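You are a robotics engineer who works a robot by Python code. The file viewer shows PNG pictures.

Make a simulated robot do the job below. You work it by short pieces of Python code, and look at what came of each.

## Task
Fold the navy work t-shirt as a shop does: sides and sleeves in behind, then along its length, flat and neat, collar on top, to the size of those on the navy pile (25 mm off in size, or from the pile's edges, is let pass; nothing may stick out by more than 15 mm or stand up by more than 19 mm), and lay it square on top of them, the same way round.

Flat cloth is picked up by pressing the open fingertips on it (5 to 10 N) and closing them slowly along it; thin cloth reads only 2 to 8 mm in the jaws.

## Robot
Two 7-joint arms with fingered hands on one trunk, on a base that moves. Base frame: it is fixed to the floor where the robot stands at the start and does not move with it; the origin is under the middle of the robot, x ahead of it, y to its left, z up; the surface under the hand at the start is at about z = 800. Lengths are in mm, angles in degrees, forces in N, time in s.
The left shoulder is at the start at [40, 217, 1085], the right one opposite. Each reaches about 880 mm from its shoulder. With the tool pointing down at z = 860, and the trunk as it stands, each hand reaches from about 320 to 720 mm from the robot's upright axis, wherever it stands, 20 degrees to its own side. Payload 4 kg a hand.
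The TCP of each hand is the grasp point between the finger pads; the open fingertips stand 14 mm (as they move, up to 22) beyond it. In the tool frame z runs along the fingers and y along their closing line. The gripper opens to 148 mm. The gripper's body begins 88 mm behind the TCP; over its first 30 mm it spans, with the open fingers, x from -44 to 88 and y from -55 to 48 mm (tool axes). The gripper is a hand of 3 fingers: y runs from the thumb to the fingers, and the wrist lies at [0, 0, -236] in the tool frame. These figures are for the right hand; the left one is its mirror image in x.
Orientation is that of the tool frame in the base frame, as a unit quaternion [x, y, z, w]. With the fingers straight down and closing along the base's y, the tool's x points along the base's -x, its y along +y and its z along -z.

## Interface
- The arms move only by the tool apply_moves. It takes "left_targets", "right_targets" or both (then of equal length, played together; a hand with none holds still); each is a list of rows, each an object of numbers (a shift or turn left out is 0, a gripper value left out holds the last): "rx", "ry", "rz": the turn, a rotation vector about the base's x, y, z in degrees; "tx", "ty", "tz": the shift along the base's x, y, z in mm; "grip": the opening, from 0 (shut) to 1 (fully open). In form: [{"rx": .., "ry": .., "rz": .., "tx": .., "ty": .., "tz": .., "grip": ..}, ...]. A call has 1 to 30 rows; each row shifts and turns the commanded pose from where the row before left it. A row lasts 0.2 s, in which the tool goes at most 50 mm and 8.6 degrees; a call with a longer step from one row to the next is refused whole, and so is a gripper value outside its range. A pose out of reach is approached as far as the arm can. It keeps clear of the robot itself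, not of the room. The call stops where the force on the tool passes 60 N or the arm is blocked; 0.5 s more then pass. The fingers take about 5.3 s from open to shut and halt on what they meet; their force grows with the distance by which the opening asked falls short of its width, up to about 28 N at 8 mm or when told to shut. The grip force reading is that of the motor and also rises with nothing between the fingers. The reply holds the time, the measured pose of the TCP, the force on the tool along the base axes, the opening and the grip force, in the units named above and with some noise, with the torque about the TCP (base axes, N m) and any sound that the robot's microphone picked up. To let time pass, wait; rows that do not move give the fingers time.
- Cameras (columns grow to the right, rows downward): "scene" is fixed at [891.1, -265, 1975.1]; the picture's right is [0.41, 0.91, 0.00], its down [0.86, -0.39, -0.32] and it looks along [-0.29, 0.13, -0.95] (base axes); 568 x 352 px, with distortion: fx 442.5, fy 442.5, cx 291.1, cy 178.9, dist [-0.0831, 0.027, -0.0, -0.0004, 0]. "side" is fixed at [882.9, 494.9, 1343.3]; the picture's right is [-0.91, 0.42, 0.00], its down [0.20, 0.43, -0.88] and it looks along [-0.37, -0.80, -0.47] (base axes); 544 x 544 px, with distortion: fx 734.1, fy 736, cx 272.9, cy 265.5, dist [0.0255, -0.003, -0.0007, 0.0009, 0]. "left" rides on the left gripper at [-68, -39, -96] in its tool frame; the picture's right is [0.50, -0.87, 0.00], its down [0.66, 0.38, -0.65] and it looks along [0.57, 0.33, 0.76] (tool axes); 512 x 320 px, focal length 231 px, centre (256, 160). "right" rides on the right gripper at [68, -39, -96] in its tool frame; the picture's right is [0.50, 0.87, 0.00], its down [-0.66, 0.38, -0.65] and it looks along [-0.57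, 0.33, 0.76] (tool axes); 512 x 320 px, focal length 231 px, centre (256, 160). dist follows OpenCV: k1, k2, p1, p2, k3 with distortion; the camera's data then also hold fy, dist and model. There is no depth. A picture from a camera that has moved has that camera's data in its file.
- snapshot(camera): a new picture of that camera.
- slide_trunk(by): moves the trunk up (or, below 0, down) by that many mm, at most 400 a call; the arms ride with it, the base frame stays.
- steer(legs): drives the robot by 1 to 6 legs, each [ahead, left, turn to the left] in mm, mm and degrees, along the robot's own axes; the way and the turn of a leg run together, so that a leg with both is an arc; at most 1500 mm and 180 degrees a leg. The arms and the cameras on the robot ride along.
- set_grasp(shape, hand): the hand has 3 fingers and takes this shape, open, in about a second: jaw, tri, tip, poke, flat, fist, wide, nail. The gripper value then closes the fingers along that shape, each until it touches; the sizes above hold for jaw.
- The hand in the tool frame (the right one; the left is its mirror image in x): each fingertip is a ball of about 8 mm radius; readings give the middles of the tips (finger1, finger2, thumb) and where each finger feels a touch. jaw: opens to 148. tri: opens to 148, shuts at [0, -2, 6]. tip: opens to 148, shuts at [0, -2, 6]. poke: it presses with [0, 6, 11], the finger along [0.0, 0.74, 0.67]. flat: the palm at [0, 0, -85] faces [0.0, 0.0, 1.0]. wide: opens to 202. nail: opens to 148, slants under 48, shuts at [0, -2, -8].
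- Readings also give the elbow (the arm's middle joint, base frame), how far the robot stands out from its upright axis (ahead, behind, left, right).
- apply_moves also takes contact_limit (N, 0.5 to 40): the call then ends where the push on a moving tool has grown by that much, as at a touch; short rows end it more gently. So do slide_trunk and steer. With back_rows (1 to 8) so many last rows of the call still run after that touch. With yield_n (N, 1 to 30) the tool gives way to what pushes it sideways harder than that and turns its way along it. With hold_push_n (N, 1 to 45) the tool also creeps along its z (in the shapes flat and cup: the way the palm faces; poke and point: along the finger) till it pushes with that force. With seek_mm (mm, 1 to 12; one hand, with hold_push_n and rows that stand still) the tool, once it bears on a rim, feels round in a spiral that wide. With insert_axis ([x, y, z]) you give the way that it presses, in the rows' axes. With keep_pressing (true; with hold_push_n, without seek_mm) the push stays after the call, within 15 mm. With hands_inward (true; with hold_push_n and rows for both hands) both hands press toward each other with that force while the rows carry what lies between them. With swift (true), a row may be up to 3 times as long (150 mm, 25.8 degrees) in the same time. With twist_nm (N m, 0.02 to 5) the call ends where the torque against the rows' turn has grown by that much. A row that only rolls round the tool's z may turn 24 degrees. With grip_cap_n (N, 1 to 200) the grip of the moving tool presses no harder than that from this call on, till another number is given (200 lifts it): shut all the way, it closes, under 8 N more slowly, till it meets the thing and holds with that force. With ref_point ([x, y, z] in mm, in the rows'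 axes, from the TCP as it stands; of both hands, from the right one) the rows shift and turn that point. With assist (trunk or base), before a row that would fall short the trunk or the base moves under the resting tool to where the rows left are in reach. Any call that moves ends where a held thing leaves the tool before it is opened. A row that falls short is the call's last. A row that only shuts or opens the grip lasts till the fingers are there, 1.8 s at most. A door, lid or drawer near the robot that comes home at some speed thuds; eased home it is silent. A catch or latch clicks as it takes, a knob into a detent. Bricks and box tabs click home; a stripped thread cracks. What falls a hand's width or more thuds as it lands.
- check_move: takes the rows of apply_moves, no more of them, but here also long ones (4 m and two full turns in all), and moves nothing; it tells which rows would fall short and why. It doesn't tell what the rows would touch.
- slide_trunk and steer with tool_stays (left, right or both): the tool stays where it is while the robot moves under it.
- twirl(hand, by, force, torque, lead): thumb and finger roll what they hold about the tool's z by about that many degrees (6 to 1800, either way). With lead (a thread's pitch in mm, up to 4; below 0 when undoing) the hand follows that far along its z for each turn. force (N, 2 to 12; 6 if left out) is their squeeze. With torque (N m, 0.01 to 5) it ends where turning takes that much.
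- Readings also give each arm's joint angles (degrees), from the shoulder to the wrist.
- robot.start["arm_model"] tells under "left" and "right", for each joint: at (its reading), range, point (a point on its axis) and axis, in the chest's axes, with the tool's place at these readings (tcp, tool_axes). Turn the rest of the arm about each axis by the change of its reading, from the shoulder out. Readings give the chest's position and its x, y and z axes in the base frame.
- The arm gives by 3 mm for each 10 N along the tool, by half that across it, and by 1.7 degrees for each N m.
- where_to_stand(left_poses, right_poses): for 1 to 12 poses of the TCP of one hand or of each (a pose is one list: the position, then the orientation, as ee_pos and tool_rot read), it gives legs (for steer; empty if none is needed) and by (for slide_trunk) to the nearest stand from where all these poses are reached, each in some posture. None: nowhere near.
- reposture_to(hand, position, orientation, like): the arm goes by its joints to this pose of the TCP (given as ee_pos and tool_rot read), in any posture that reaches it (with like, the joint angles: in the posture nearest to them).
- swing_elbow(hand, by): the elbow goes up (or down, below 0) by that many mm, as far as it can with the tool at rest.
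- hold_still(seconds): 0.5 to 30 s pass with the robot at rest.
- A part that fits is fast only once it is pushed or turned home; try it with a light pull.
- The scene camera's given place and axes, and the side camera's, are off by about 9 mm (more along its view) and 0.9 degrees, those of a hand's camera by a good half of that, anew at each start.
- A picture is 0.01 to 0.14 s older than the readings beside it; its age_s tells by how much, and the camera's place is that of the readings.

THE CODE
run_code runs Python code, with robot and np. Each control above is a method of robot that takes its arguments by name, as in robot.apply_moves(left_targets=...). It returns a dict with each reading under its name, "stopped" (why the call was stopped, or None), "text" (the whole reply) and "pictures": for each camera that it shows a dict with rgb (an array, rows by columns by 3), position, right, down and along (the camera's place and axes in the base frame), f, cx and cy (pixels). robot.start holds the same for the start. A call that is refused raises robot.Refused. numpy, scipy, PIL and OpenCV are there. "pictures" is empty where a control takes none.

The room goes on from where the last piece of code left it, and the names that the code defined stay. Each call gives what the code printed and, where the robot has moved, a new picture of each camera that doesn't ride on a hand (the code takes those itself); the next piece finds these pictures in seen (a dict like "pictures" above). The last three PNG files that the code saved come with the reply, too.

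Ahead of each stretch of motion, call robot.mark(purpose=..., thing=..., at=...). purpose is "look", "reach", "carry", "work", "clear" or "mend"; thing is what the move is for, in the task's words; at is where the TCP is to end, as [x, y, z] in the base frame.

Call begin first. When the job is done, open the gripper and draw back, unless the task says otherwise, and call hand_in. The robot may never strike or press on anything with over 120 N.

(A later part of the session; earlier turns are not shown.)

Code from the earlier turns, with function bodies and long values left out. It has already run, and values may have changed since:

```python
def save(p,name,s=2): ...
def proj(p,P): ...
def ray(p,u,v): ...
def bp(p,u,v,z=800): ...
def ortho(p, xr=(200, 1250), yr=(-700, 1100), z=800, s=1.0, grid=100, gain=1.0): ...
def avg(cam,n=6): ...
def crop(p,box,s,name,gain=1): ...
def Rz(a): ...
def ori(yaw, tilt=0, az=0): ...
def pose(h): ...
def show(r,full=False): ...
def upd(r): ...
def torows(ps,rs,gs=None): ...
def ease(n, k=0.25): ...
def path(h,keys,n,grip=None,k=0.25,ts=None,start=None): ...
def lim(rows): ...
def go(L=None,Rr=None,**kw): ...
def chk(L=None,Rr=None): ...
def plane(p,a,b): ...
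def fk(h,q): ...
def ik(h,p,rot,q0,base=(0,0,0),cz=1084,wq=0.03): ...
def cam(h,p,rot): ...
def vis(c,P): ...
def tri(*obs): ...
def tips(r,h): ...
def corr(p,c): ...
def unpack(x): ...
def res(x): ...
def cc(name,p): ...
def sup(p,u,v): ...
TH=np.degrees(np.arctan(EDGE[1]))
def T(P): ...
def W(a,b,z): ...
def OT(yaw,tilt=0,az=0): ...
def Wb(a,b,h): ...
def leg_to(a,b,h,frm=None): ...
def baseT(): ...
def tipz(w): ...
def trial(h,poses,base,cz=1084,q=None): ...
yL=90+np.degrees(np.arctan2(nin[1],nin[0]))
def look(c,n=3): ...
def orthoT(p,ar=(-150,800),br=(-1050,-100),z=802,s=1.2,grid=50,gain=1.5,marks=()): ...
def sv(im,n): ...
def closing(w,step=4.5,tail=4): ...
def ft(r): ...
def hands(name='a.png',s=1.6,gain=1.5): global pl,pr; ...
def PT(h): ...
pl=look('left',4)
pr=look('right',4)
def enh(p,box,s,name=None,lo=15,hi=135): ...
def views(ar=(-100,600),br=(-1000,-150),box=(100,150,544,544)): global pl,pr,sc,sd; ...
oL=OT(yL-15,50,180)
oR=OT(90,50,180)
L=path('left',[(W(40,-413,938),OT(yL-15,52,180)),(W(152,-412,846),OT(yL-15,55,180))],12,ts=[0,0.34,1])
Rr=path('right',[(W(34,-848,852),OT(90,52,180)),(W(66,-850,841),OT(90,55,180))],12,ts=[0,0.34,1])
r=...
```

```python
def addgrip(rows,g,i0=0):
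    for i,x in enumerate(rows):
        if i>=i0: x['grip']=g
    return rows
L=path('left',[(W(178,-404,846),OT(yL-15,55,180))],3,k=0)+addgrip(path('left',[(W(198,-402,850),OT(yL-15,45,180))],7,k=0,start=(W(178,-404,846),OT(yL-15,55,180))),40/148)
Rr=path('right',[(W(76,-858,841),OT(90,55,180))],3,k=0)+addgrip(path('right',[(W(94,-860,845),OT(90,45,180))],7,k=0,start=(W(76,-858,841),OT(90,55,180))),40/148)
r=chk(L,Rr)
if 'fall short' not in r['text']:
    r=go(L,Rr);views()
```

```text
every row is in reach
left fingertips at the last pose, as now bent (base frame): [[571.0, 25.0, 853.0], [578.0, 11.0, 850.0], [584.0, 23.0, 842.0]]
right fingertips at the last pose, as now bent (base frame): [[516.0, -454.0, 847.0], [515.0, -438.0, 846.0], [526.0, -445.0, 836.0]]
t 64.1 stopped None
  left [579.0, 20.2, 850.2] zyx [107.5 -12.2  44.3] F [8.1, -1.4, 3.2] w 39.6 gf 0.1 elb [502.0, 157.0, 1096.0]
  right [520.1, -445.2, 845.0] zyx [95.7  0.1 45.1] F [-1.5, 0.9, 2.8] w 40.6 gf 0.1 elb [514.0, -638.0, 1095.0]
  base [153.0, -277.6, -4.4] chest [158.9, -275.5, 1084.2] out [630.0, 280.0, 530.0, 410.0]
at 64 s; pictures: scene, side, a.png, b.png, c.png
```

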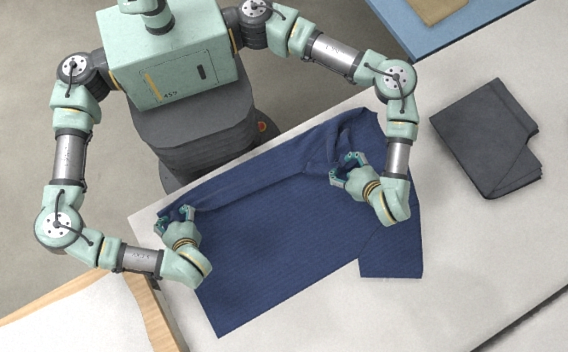

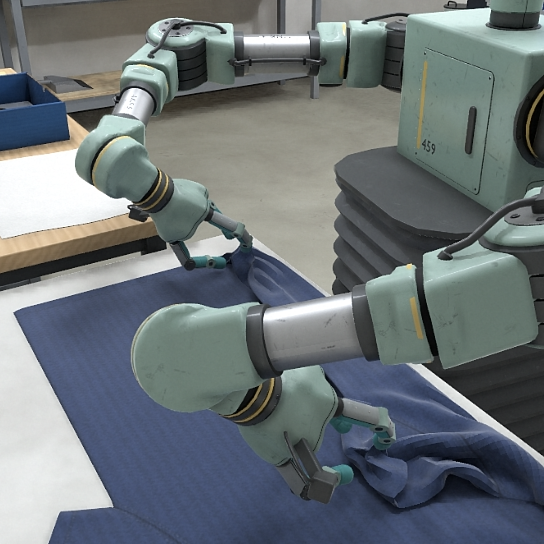

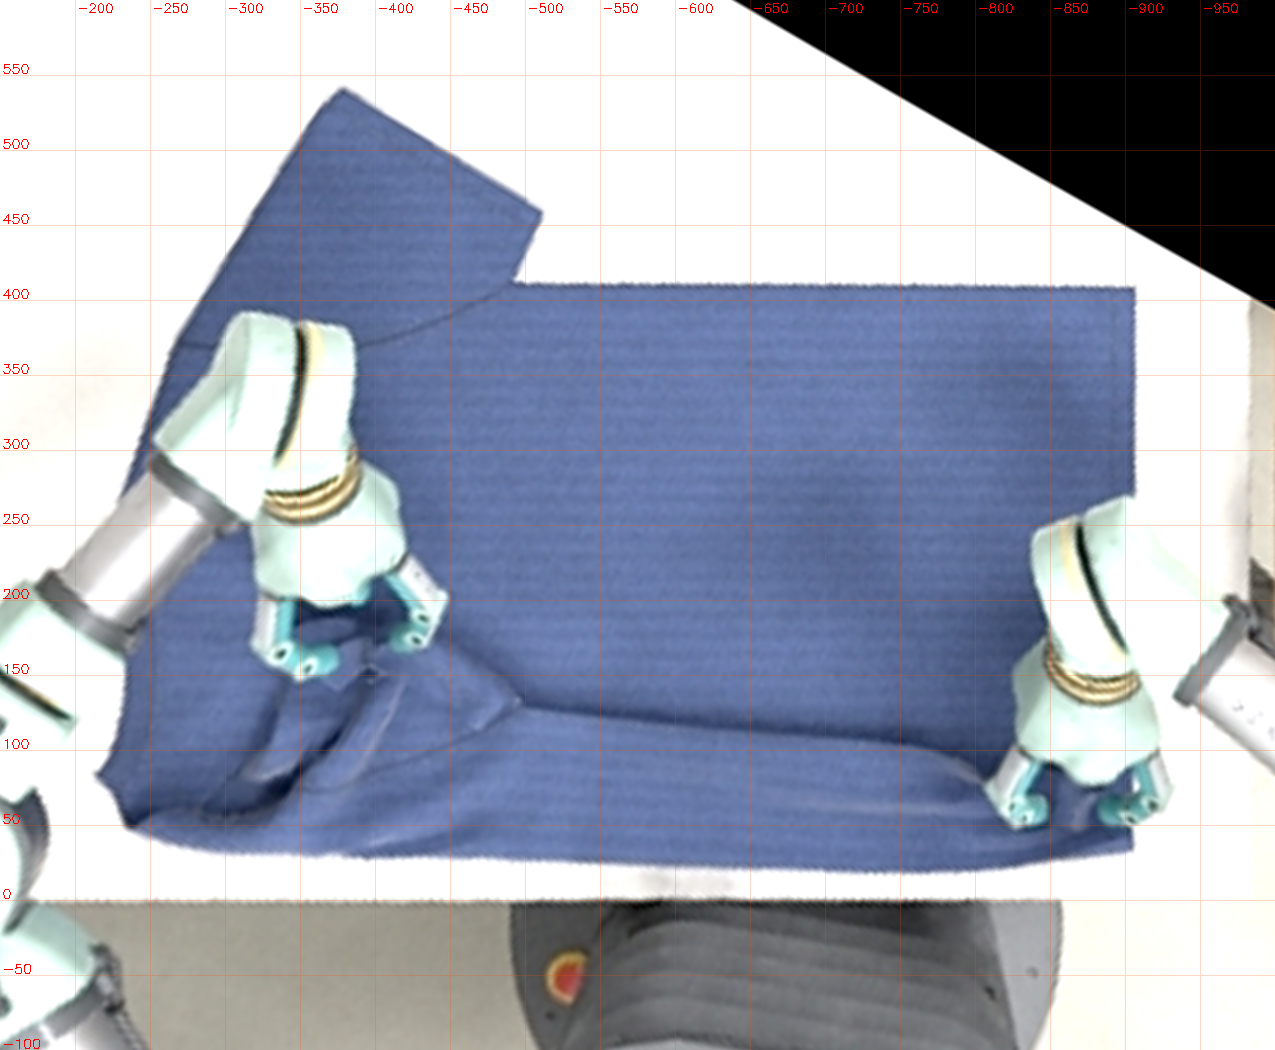

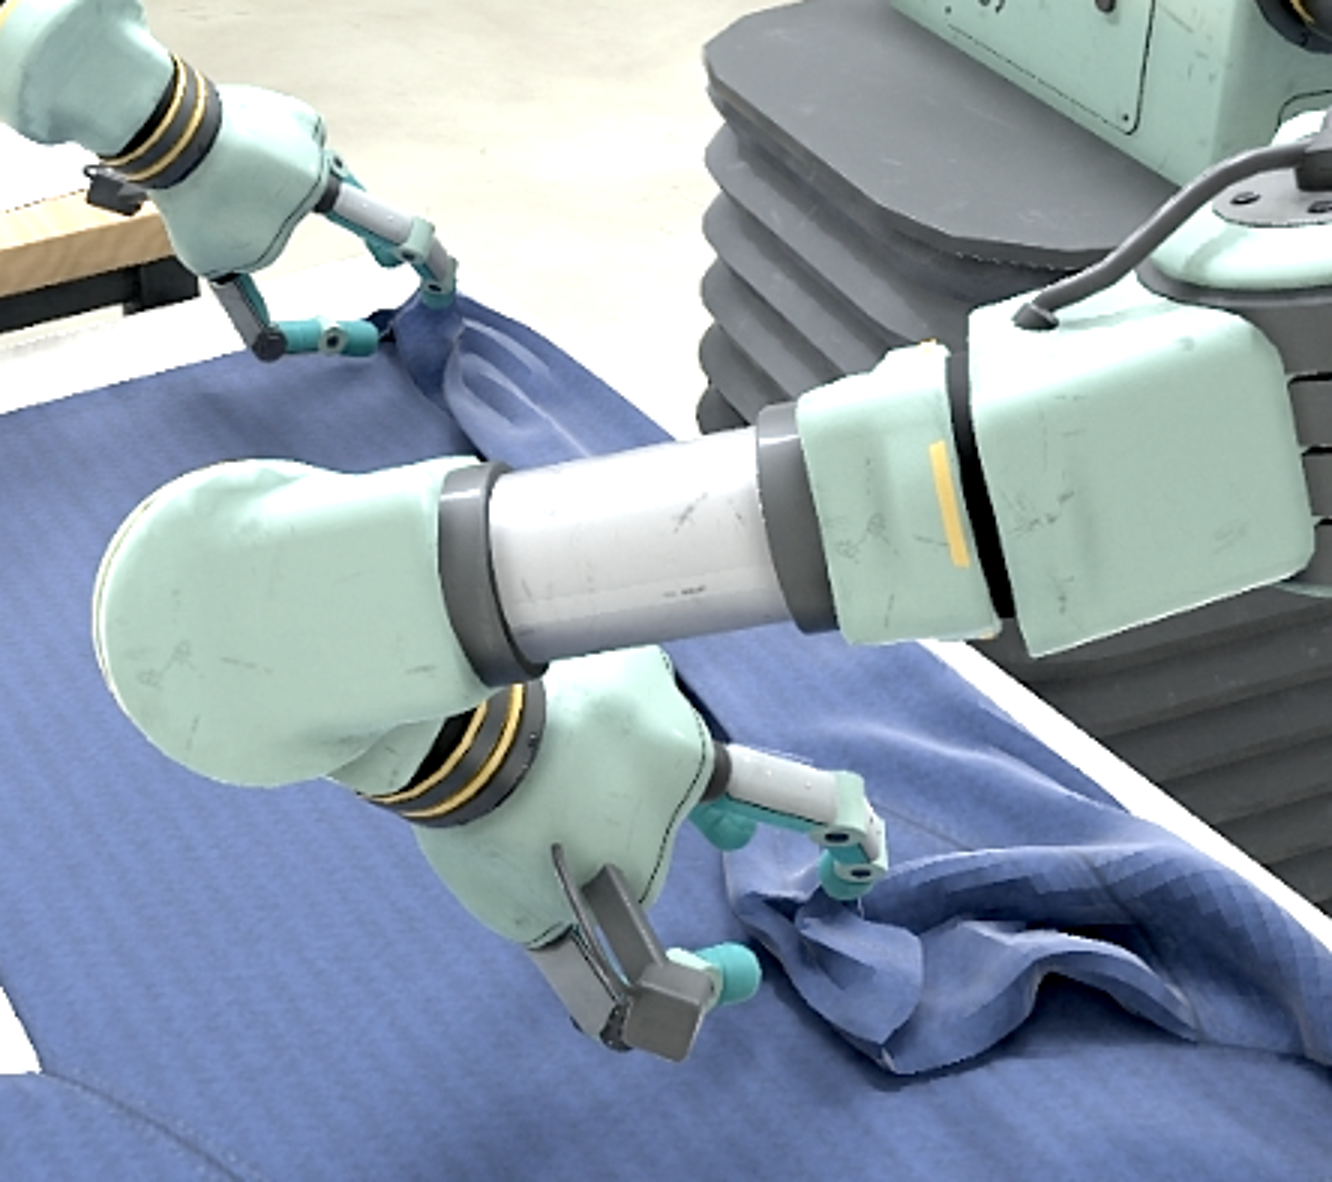

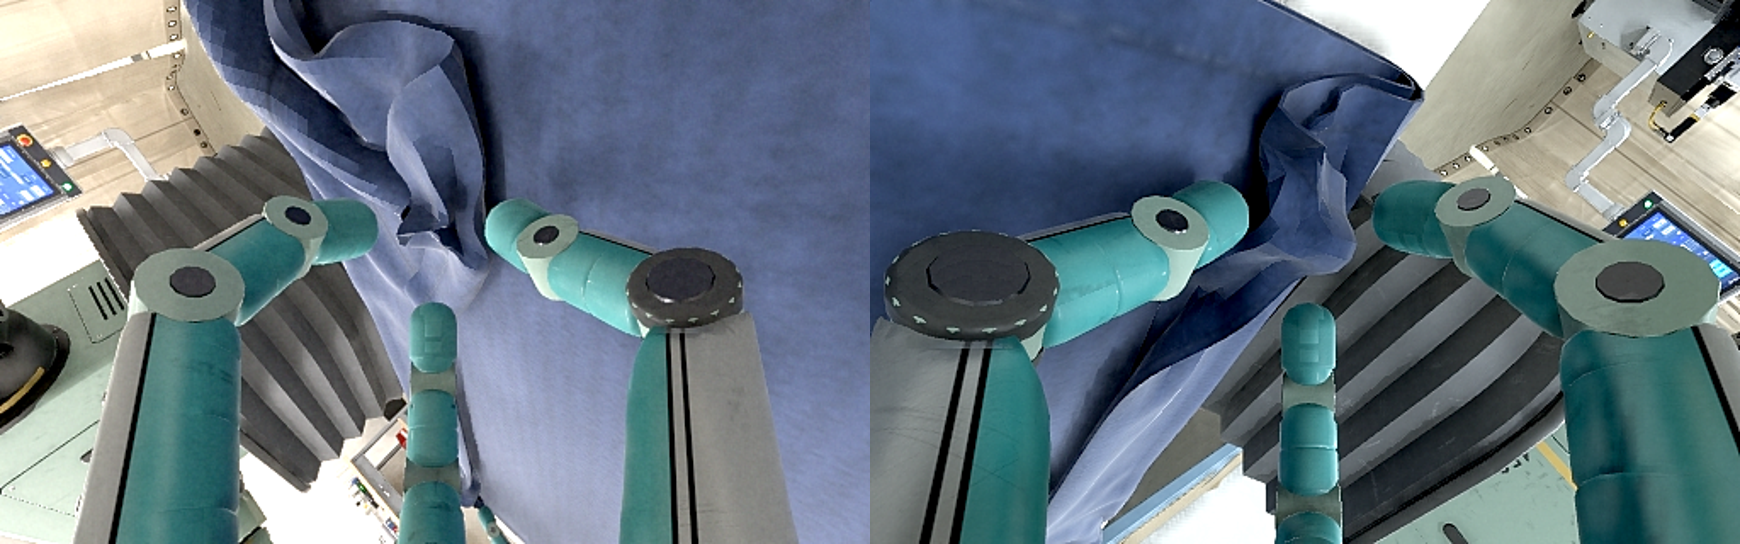

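```python
robot.mark(purpose='clear',thing='navy work t-shirt',at=[float(v) for v in W(200,-385,915)])
L=path('left',[(W(215,-395,880),OT(100,25,180)),(W(200,-385,915),OT(90))],8)
Rr=path('right',[(W(112,-860,872),OT(90,25,180)),(W(110,-850,895),OT(90))],8)
r=chk(L,Rr)
if 'fall short' not in r['text']:
    r=go(L,Rr);views()
    sv(np.hstack([orthoT(pl,(-20,300),(-540,-200),z=810,s=2.6,gain=1.7),orthoT(pr,(-20,300),(-960,-640),z=810,s=2.6,gain=1.2)]),'c.png')
```

```text
every row is in reach
left fingertips at the last pose, as now bent (base frame): [[563.0, 59.0, 909.0], [568.0, 12.0, 909.0], [607.0, 40.0, 909.0]]
right fingertips at the last pose, as now bent (base frame): [[523.0, -460.0, 889.0], [519.0, -411.0, 889.0], [563.0, -432.0, 889.0]]
t 67.0 stopped None
  left [579.1, 37.1, 914.9] zyx [95.5  0.1 -0.2] F [5.2, 0.8, 4.3] w 39.6 gf 0.1 elb [396.0, 250.0, 1121.0]
  right [534.9, -435.0, 895.1] zyx [95.6 -0.2 -0. ] F [-3.4, 0.0, 4.5] w 40.6 gf 0.0 elb [469.0, -709.0, 1136.0]
  base [153.0, -277.6, -4.4] chest [157.8, -275.4, 1082.1] out [470.0, 280.0, 610.0, 470.0]
at 67 s; pictures: scene, side, a.png, b.png, c.png
```

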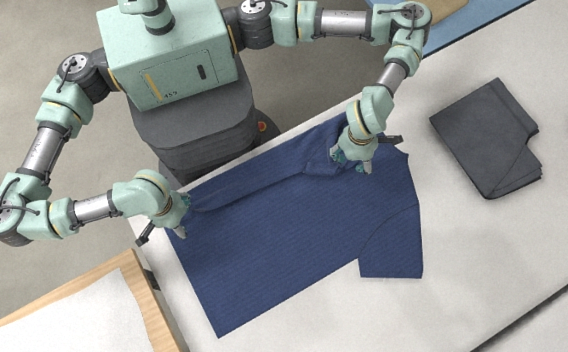

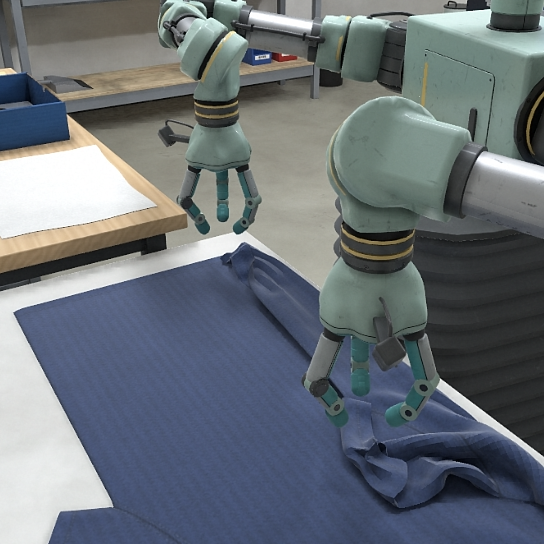

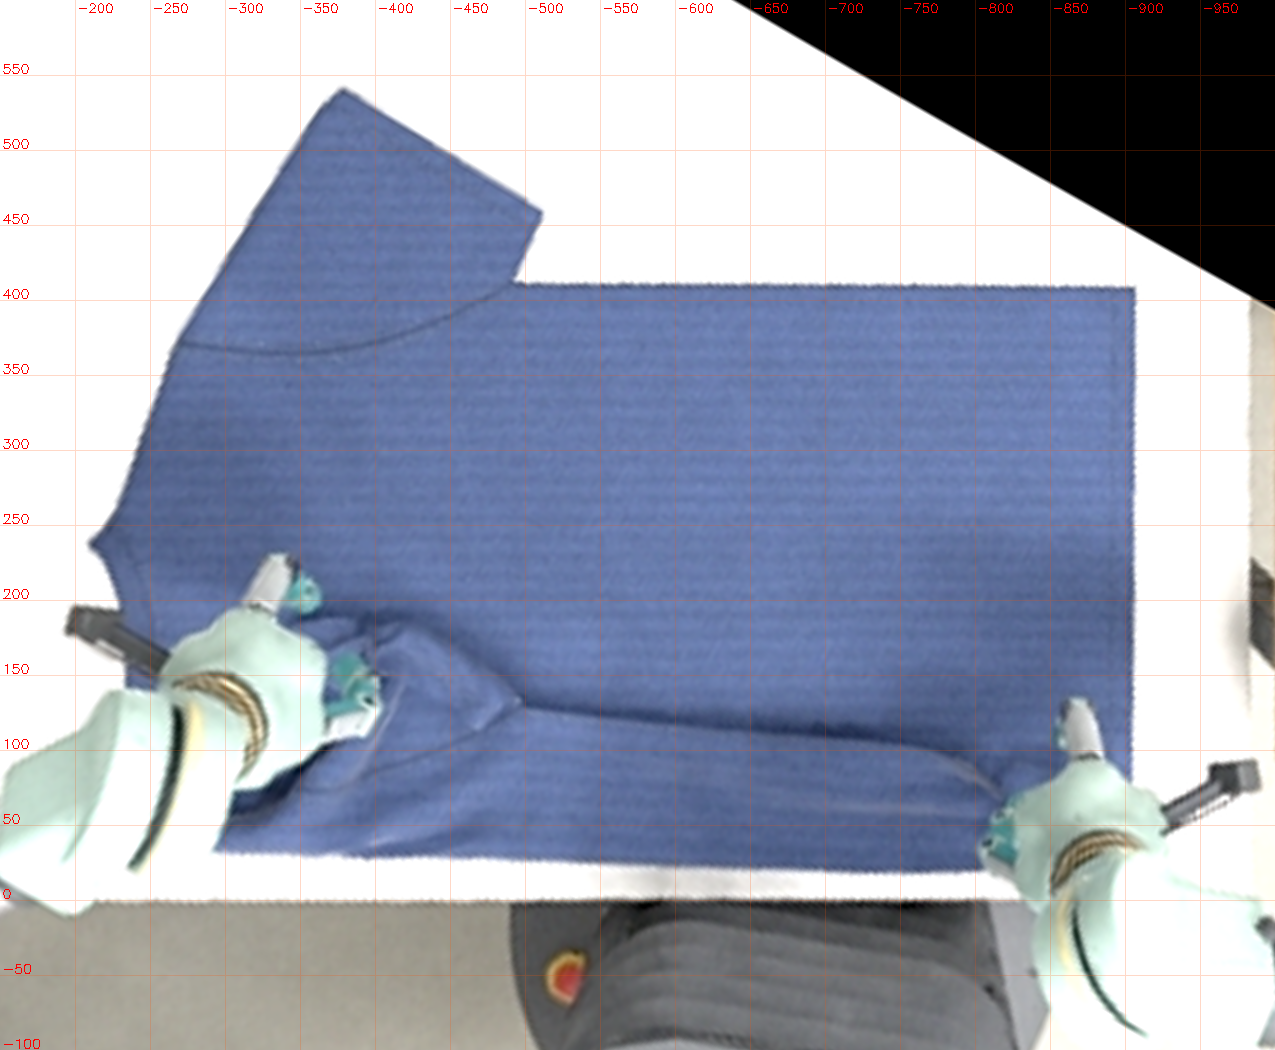

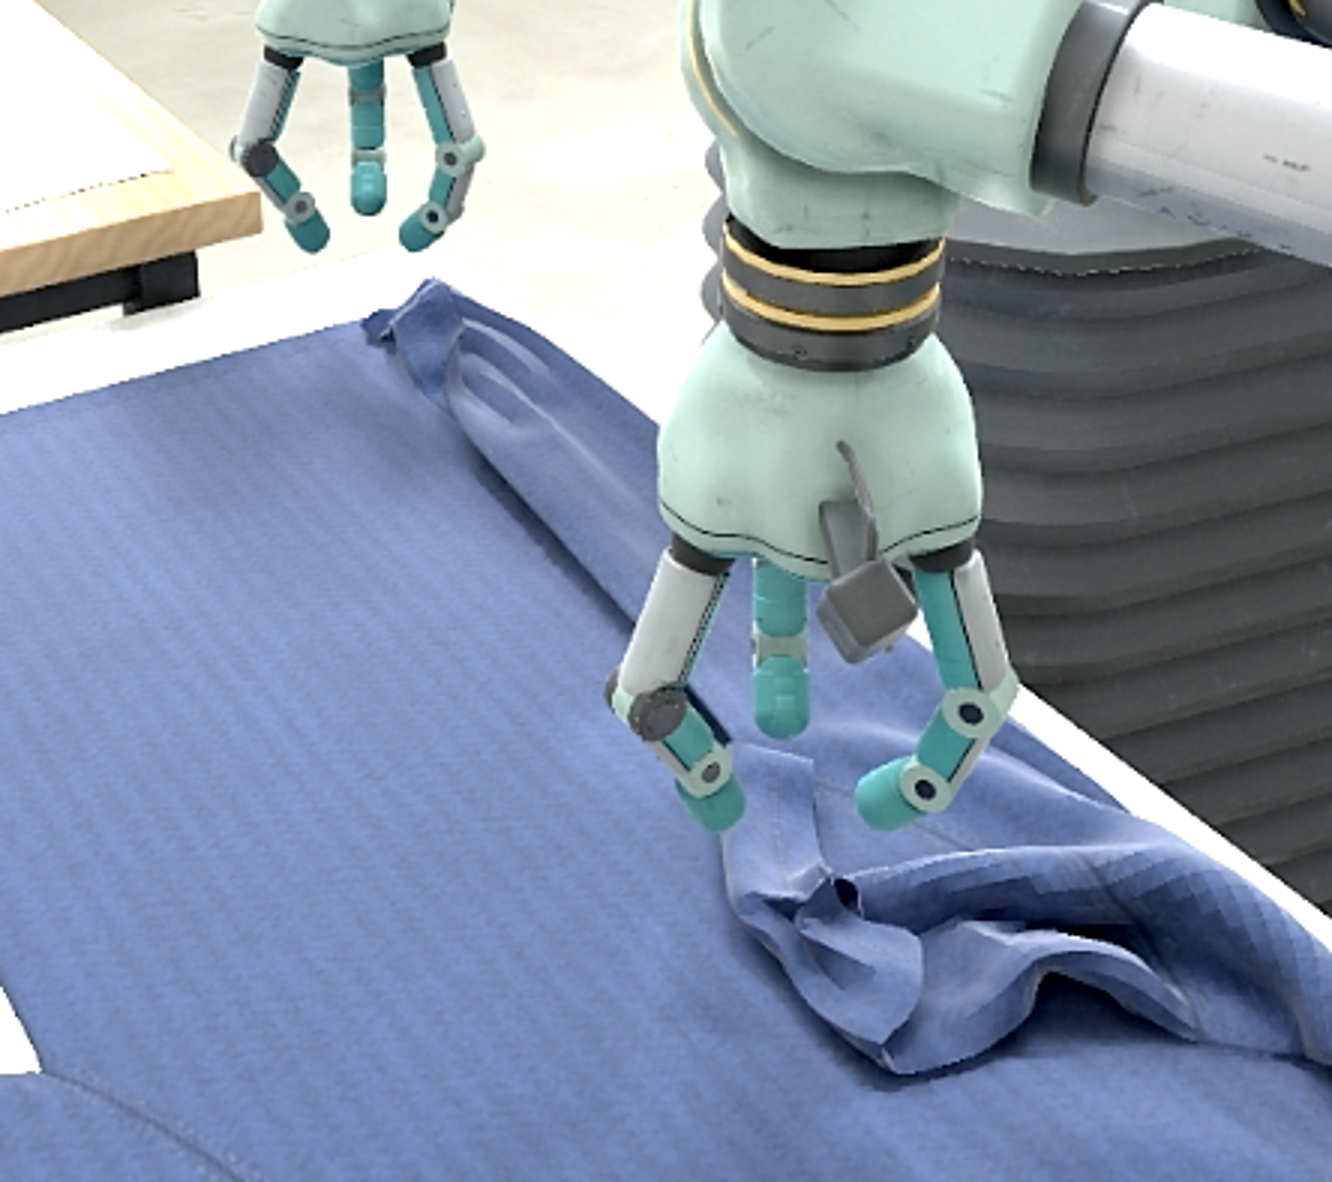

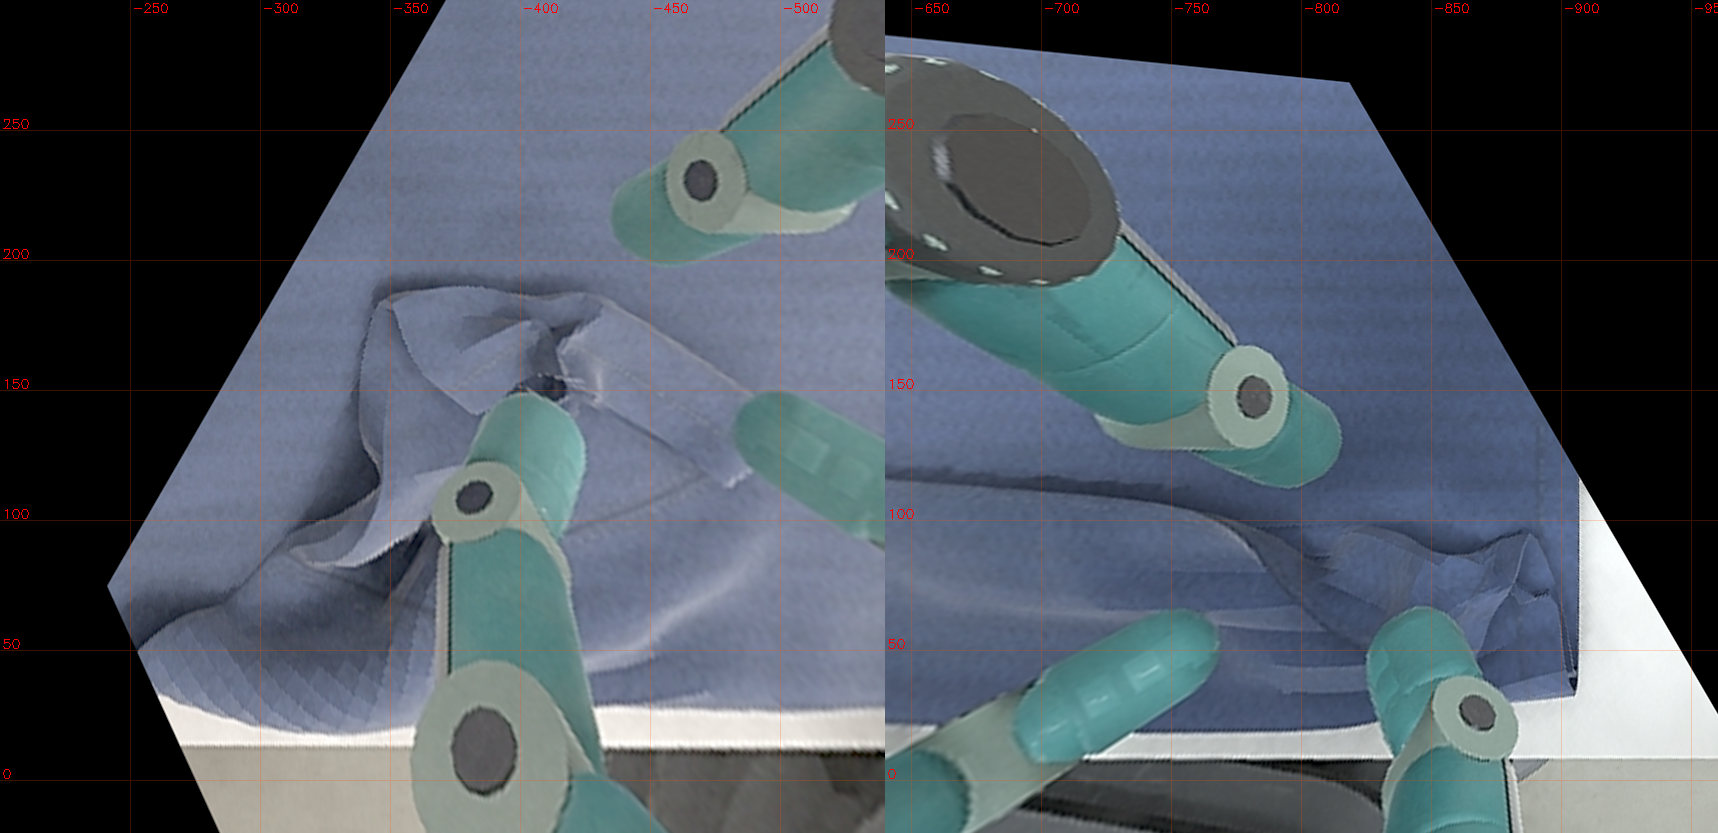

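```python
pl=look('left',6);pr=look('right',6);sd=look('side',10)
enh(pl,(130,0,360,230),5.5,'a.png',lo=20,hi=130)
enh(pr,(170,0,380,210),5.5,'b.png',lo=20,hi=150)
sv(np.hstack([enh(sd,(330,390,544,530),5,hi=130),enh(sd,(205,230,305,330),7,hi=130)]),'c.png')
```

```text
at 67 s; pictures: a.png, b.png, c.png
```

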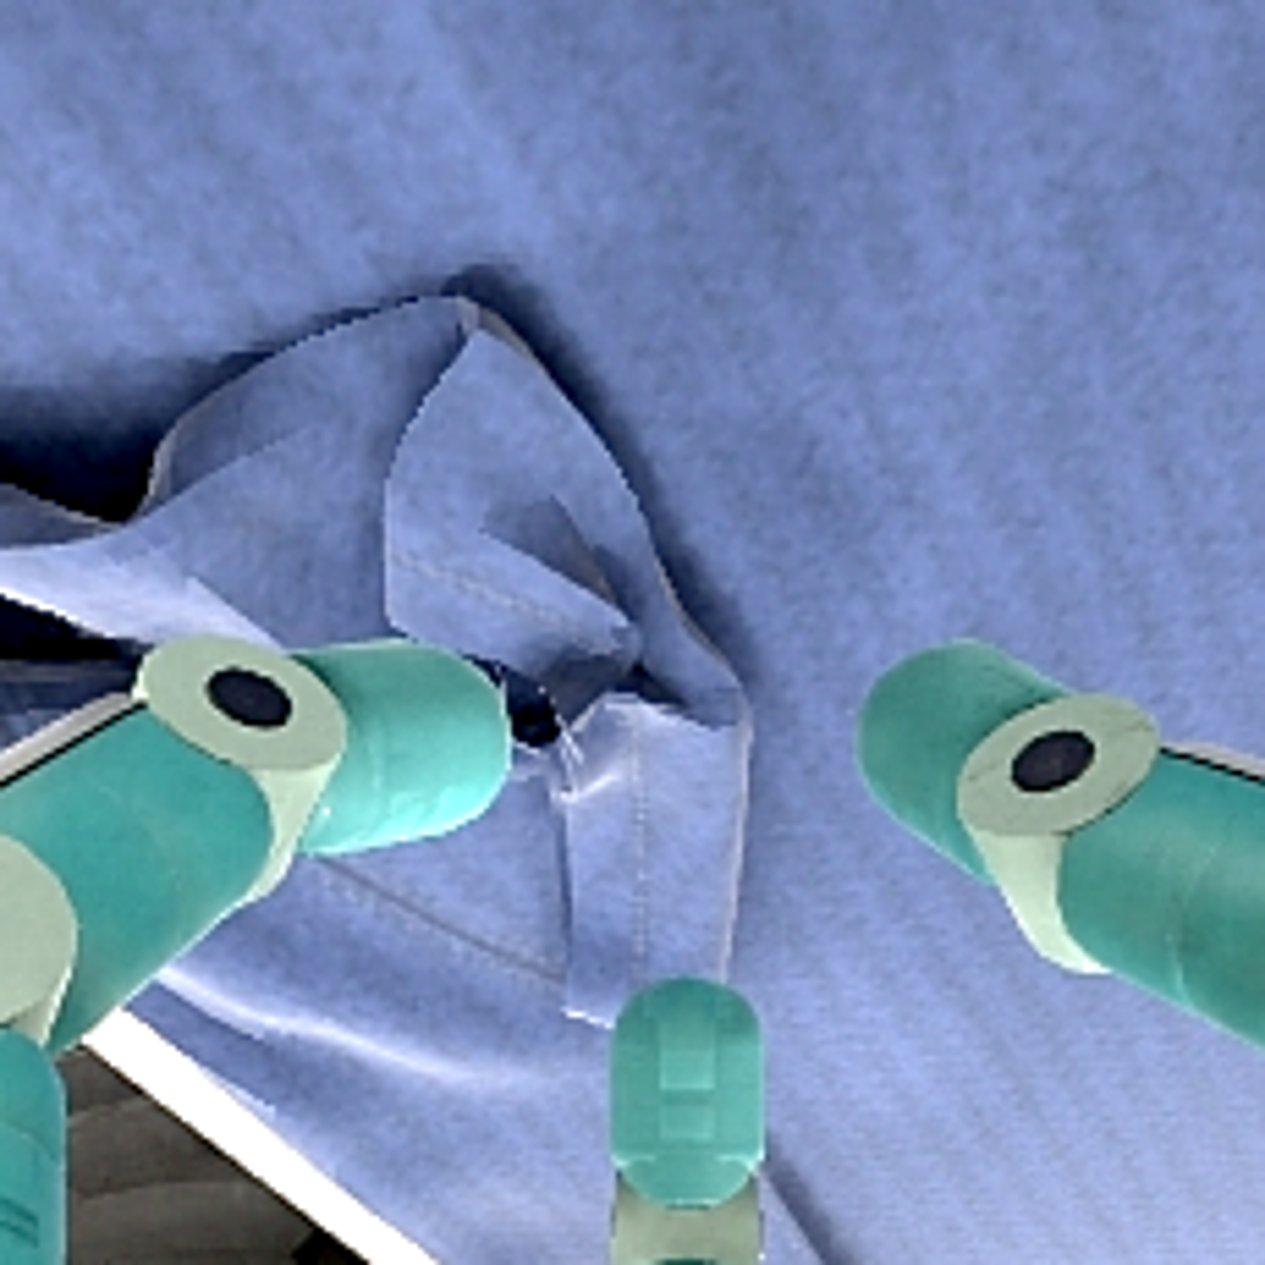

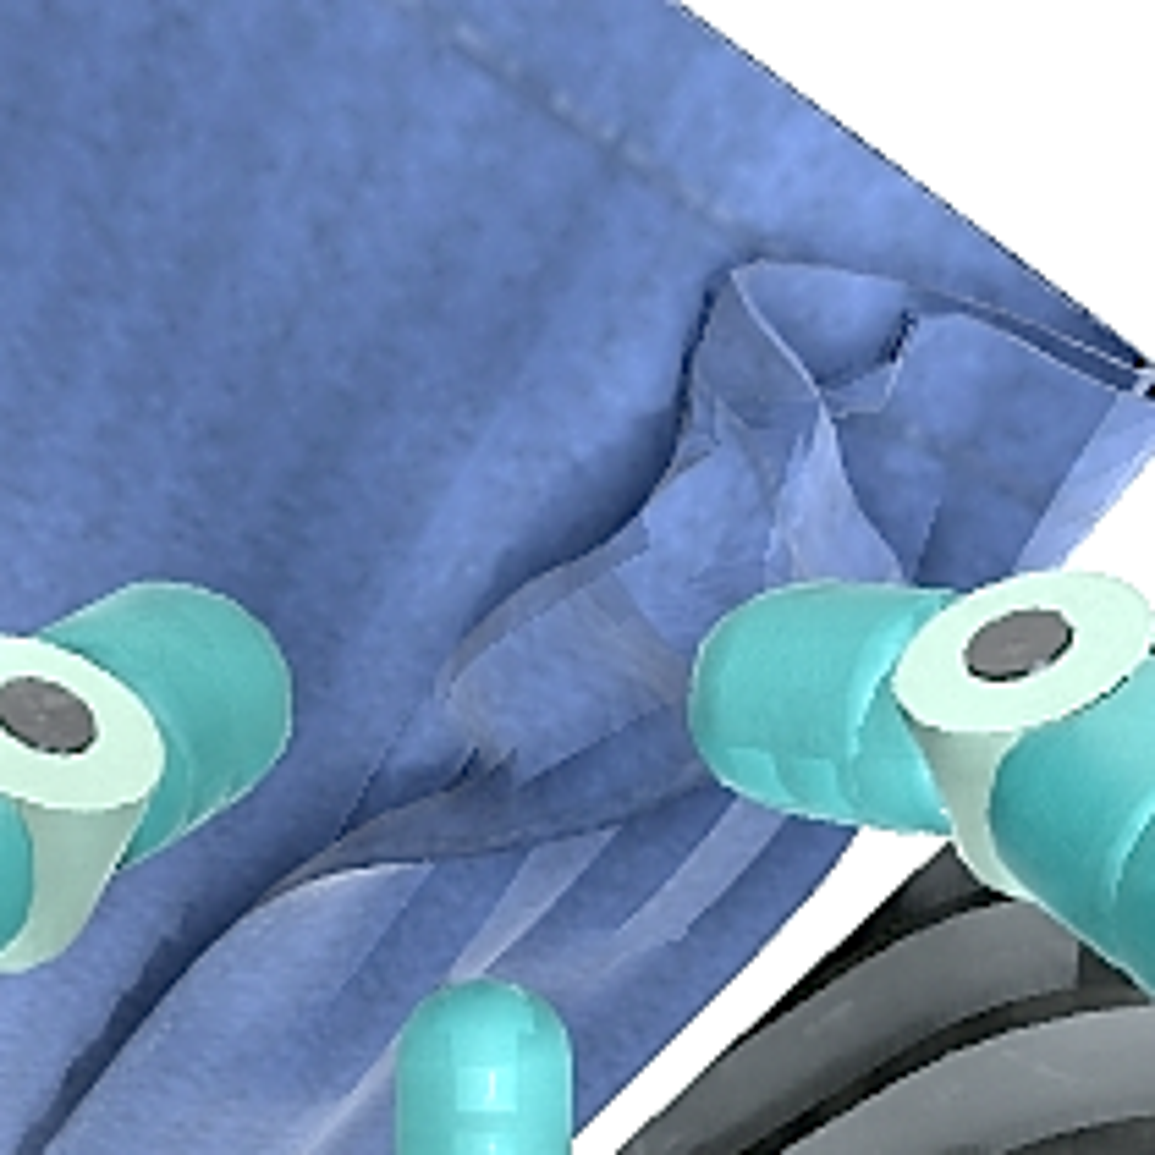

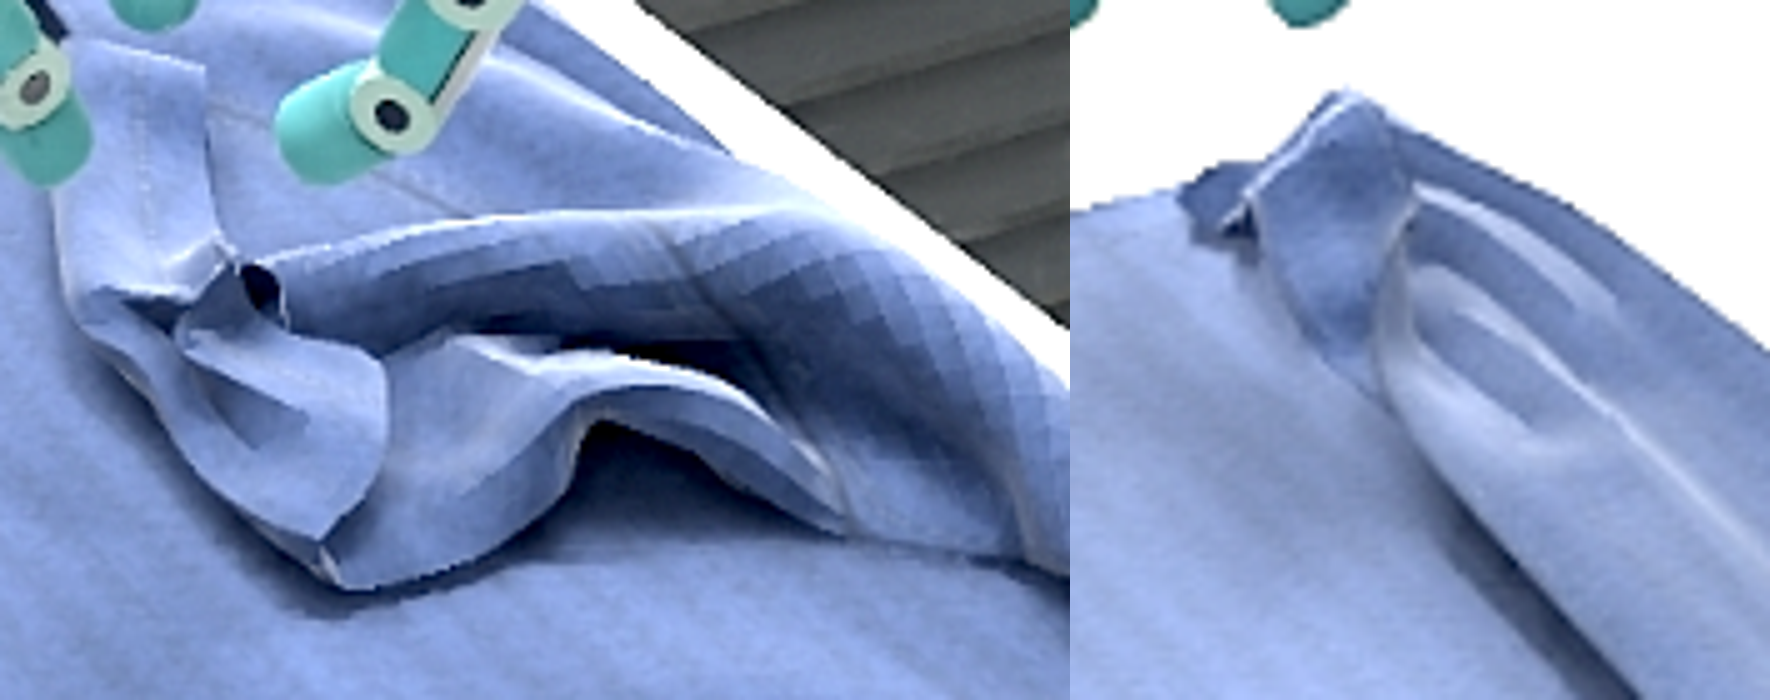

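```python
def spread(az,w0,w1,n,k=0.5,side=0):
    d=np.array([np.cos(np.radians(az+TH)),np.sin(np.radians(az+TH))]);e=np.array([-d[1],d[0]])
    s=(k*d+side*e)*(w1-w0)/2/n
    return [dict(tx=float(s[0]),ty=float(s[1]),grip=float((w0+(w1-w0)*(i+1)/n)/148)) for i in range(n)]
robot.mark(purpose='mend',thing='navy work t-shirt (smooth the near shoulder and hem corner)',at=[float(v) for v in W(85,-335,819)])
L=path('left',[(W(70,-350,875),OT(108)),(W(54,-347,824),OT(110))],9,grip=16/148)
Rr=path('right',[(W(42,-853,870),OT(86)),(W(36,-853,824),OT(85))],9,grip=16/148)
r=chk(L,Rr)
trial('right',[((36,-853,820),OT(85)),((36,-853,820),OT(85,8,180))],(-255,-657,-10))
```

```text
left hand would fall short: row 7, 8 (row 7: joint 4 at its end (1 is at the shoulder); short by 20.0 mm and 1.0 degrees; the last pose is in reach with the trunk moved by 100.0 mm; with assist the robot looks for a place from which the rows are in reach)
left fingertips at the last pose, as now bent (base frame): [[408.0, 76.0, 818.0], [429.0, 33.0, 818.0], [456.0, 73.0, 818.0]]
right fingertips at the last pose, as now bent (base frame): [[448.0, -468.0, 818.0], [448.0, -419.0, 818.0], [490.0, -444.0, 818.0]]
  right (36, -853, 820) [  88.   39.  -96.  139. -129.  105.   63.] err 0 0 elbow [   11. -1131.  1075.]
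  right (36, -853, 820) [  88.   38.  -95.  132. -121.  106.   56.] err 0 0 elbow [   15. -1126.  1073.]
at 67 s; pictures: scene, side
```

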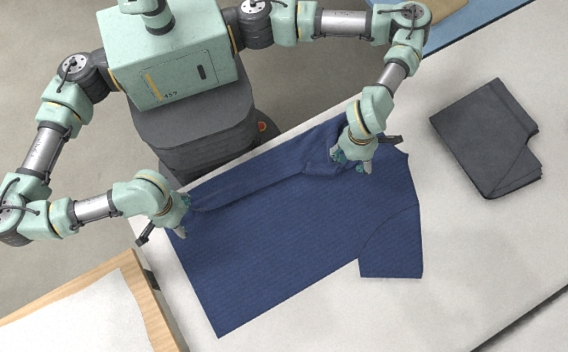

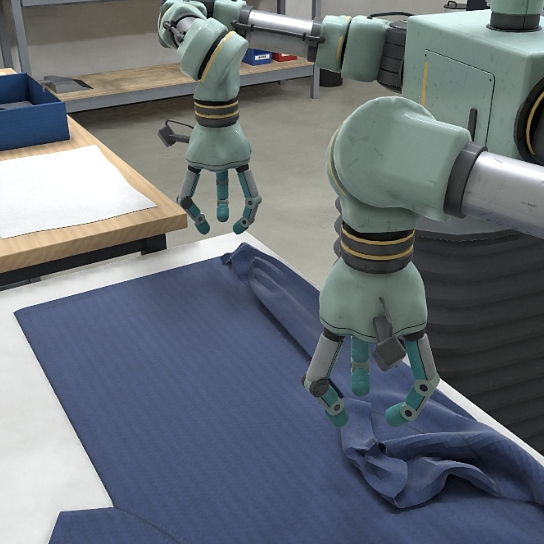

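```python
r=upd(robot.slide_trunk(by=100,tool_stays='both'));show(r)
L=path('left',[(W(70,-350,875),OT(108)),(W(54,-347,824),OT(110))],9,grip=16/148)
Rr=path('right',[(W(42,-853,870),OT(86)),(W(36,-853,824),OT(85))],9,grip=16/148)
r=chk(L,Rr)
if 'fall short' not in r['text']:
    r=go(L,Rr);ft(r)
    views()
```

```text
t 69.2 stopped None
  left [579.2, 36.9, 913.9] zyx [95.6  0.1 -0.2] F [4.6, 0.9, 4.7] w 39.6 gf 0.1 elb [398.0, 251.0, 1181.0]
  right [534.6, -434.5, 894.2] zyx [95.5 -0.2 -0. ] F [-2.5, -0.4, 5.0] w 40.6 gf 0.1 elb [475.0, -707.0, 1170.0]
  base [153.0, -277.6, -4.4] chest [158.1, -275.3, 1181.4] out [470.0, 280.0, 620.0, 470.0]
every row is in reach
left fingertips at the last pose, as now bent (base frame): [[408.0, 76.0, 819.0], [429.0, 33.0, 819.0], [456.0, 73.0, 819.0]]
right fingertips at the last pose, as now bent (base frame): [[448.0, -469.0, 819.0], [448.0, -420.0, 819.0], [490.0, -444.0, 819.0]]
t 72.0 stopped None
  left [430.2, 61.2, 825.1] zyx [ 1.158e+02 -1.000e-01  1.000e-01] F [5.2, 0.4, 6.1] w 15.5 gf 0.1 elb [300.0, 291.0, 1155.0]
  right [461.9, -444.6, 824.4] zyx [90.6 -0.2 -0. ] F [-2.6, -0.4, 5.6] w 16.5 gf 0.1 elb [457.0, -721.0, 1111.0]
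  base [153.0, -277.6, -4.4] chest [157.1, -275.3, 1181.3] out [410.0, 280.0, 640.0, 490.0]
['left_finger_force: 0.1', 'left_fingertips: [[-12.6, 6.9, 5.6], [14.6, 7.0, 6.2], [0.7, -16.2, 5.9]]', 'right_finger_force: 0.1', 'right_fingertips: [[13.6, 7.3, 5.9], [-14.4, 8.4, 5.2], [0.4, -15.2, 6.4]]']
at 72 s; pictures: scene, side, a.png, b.png, c.png
```

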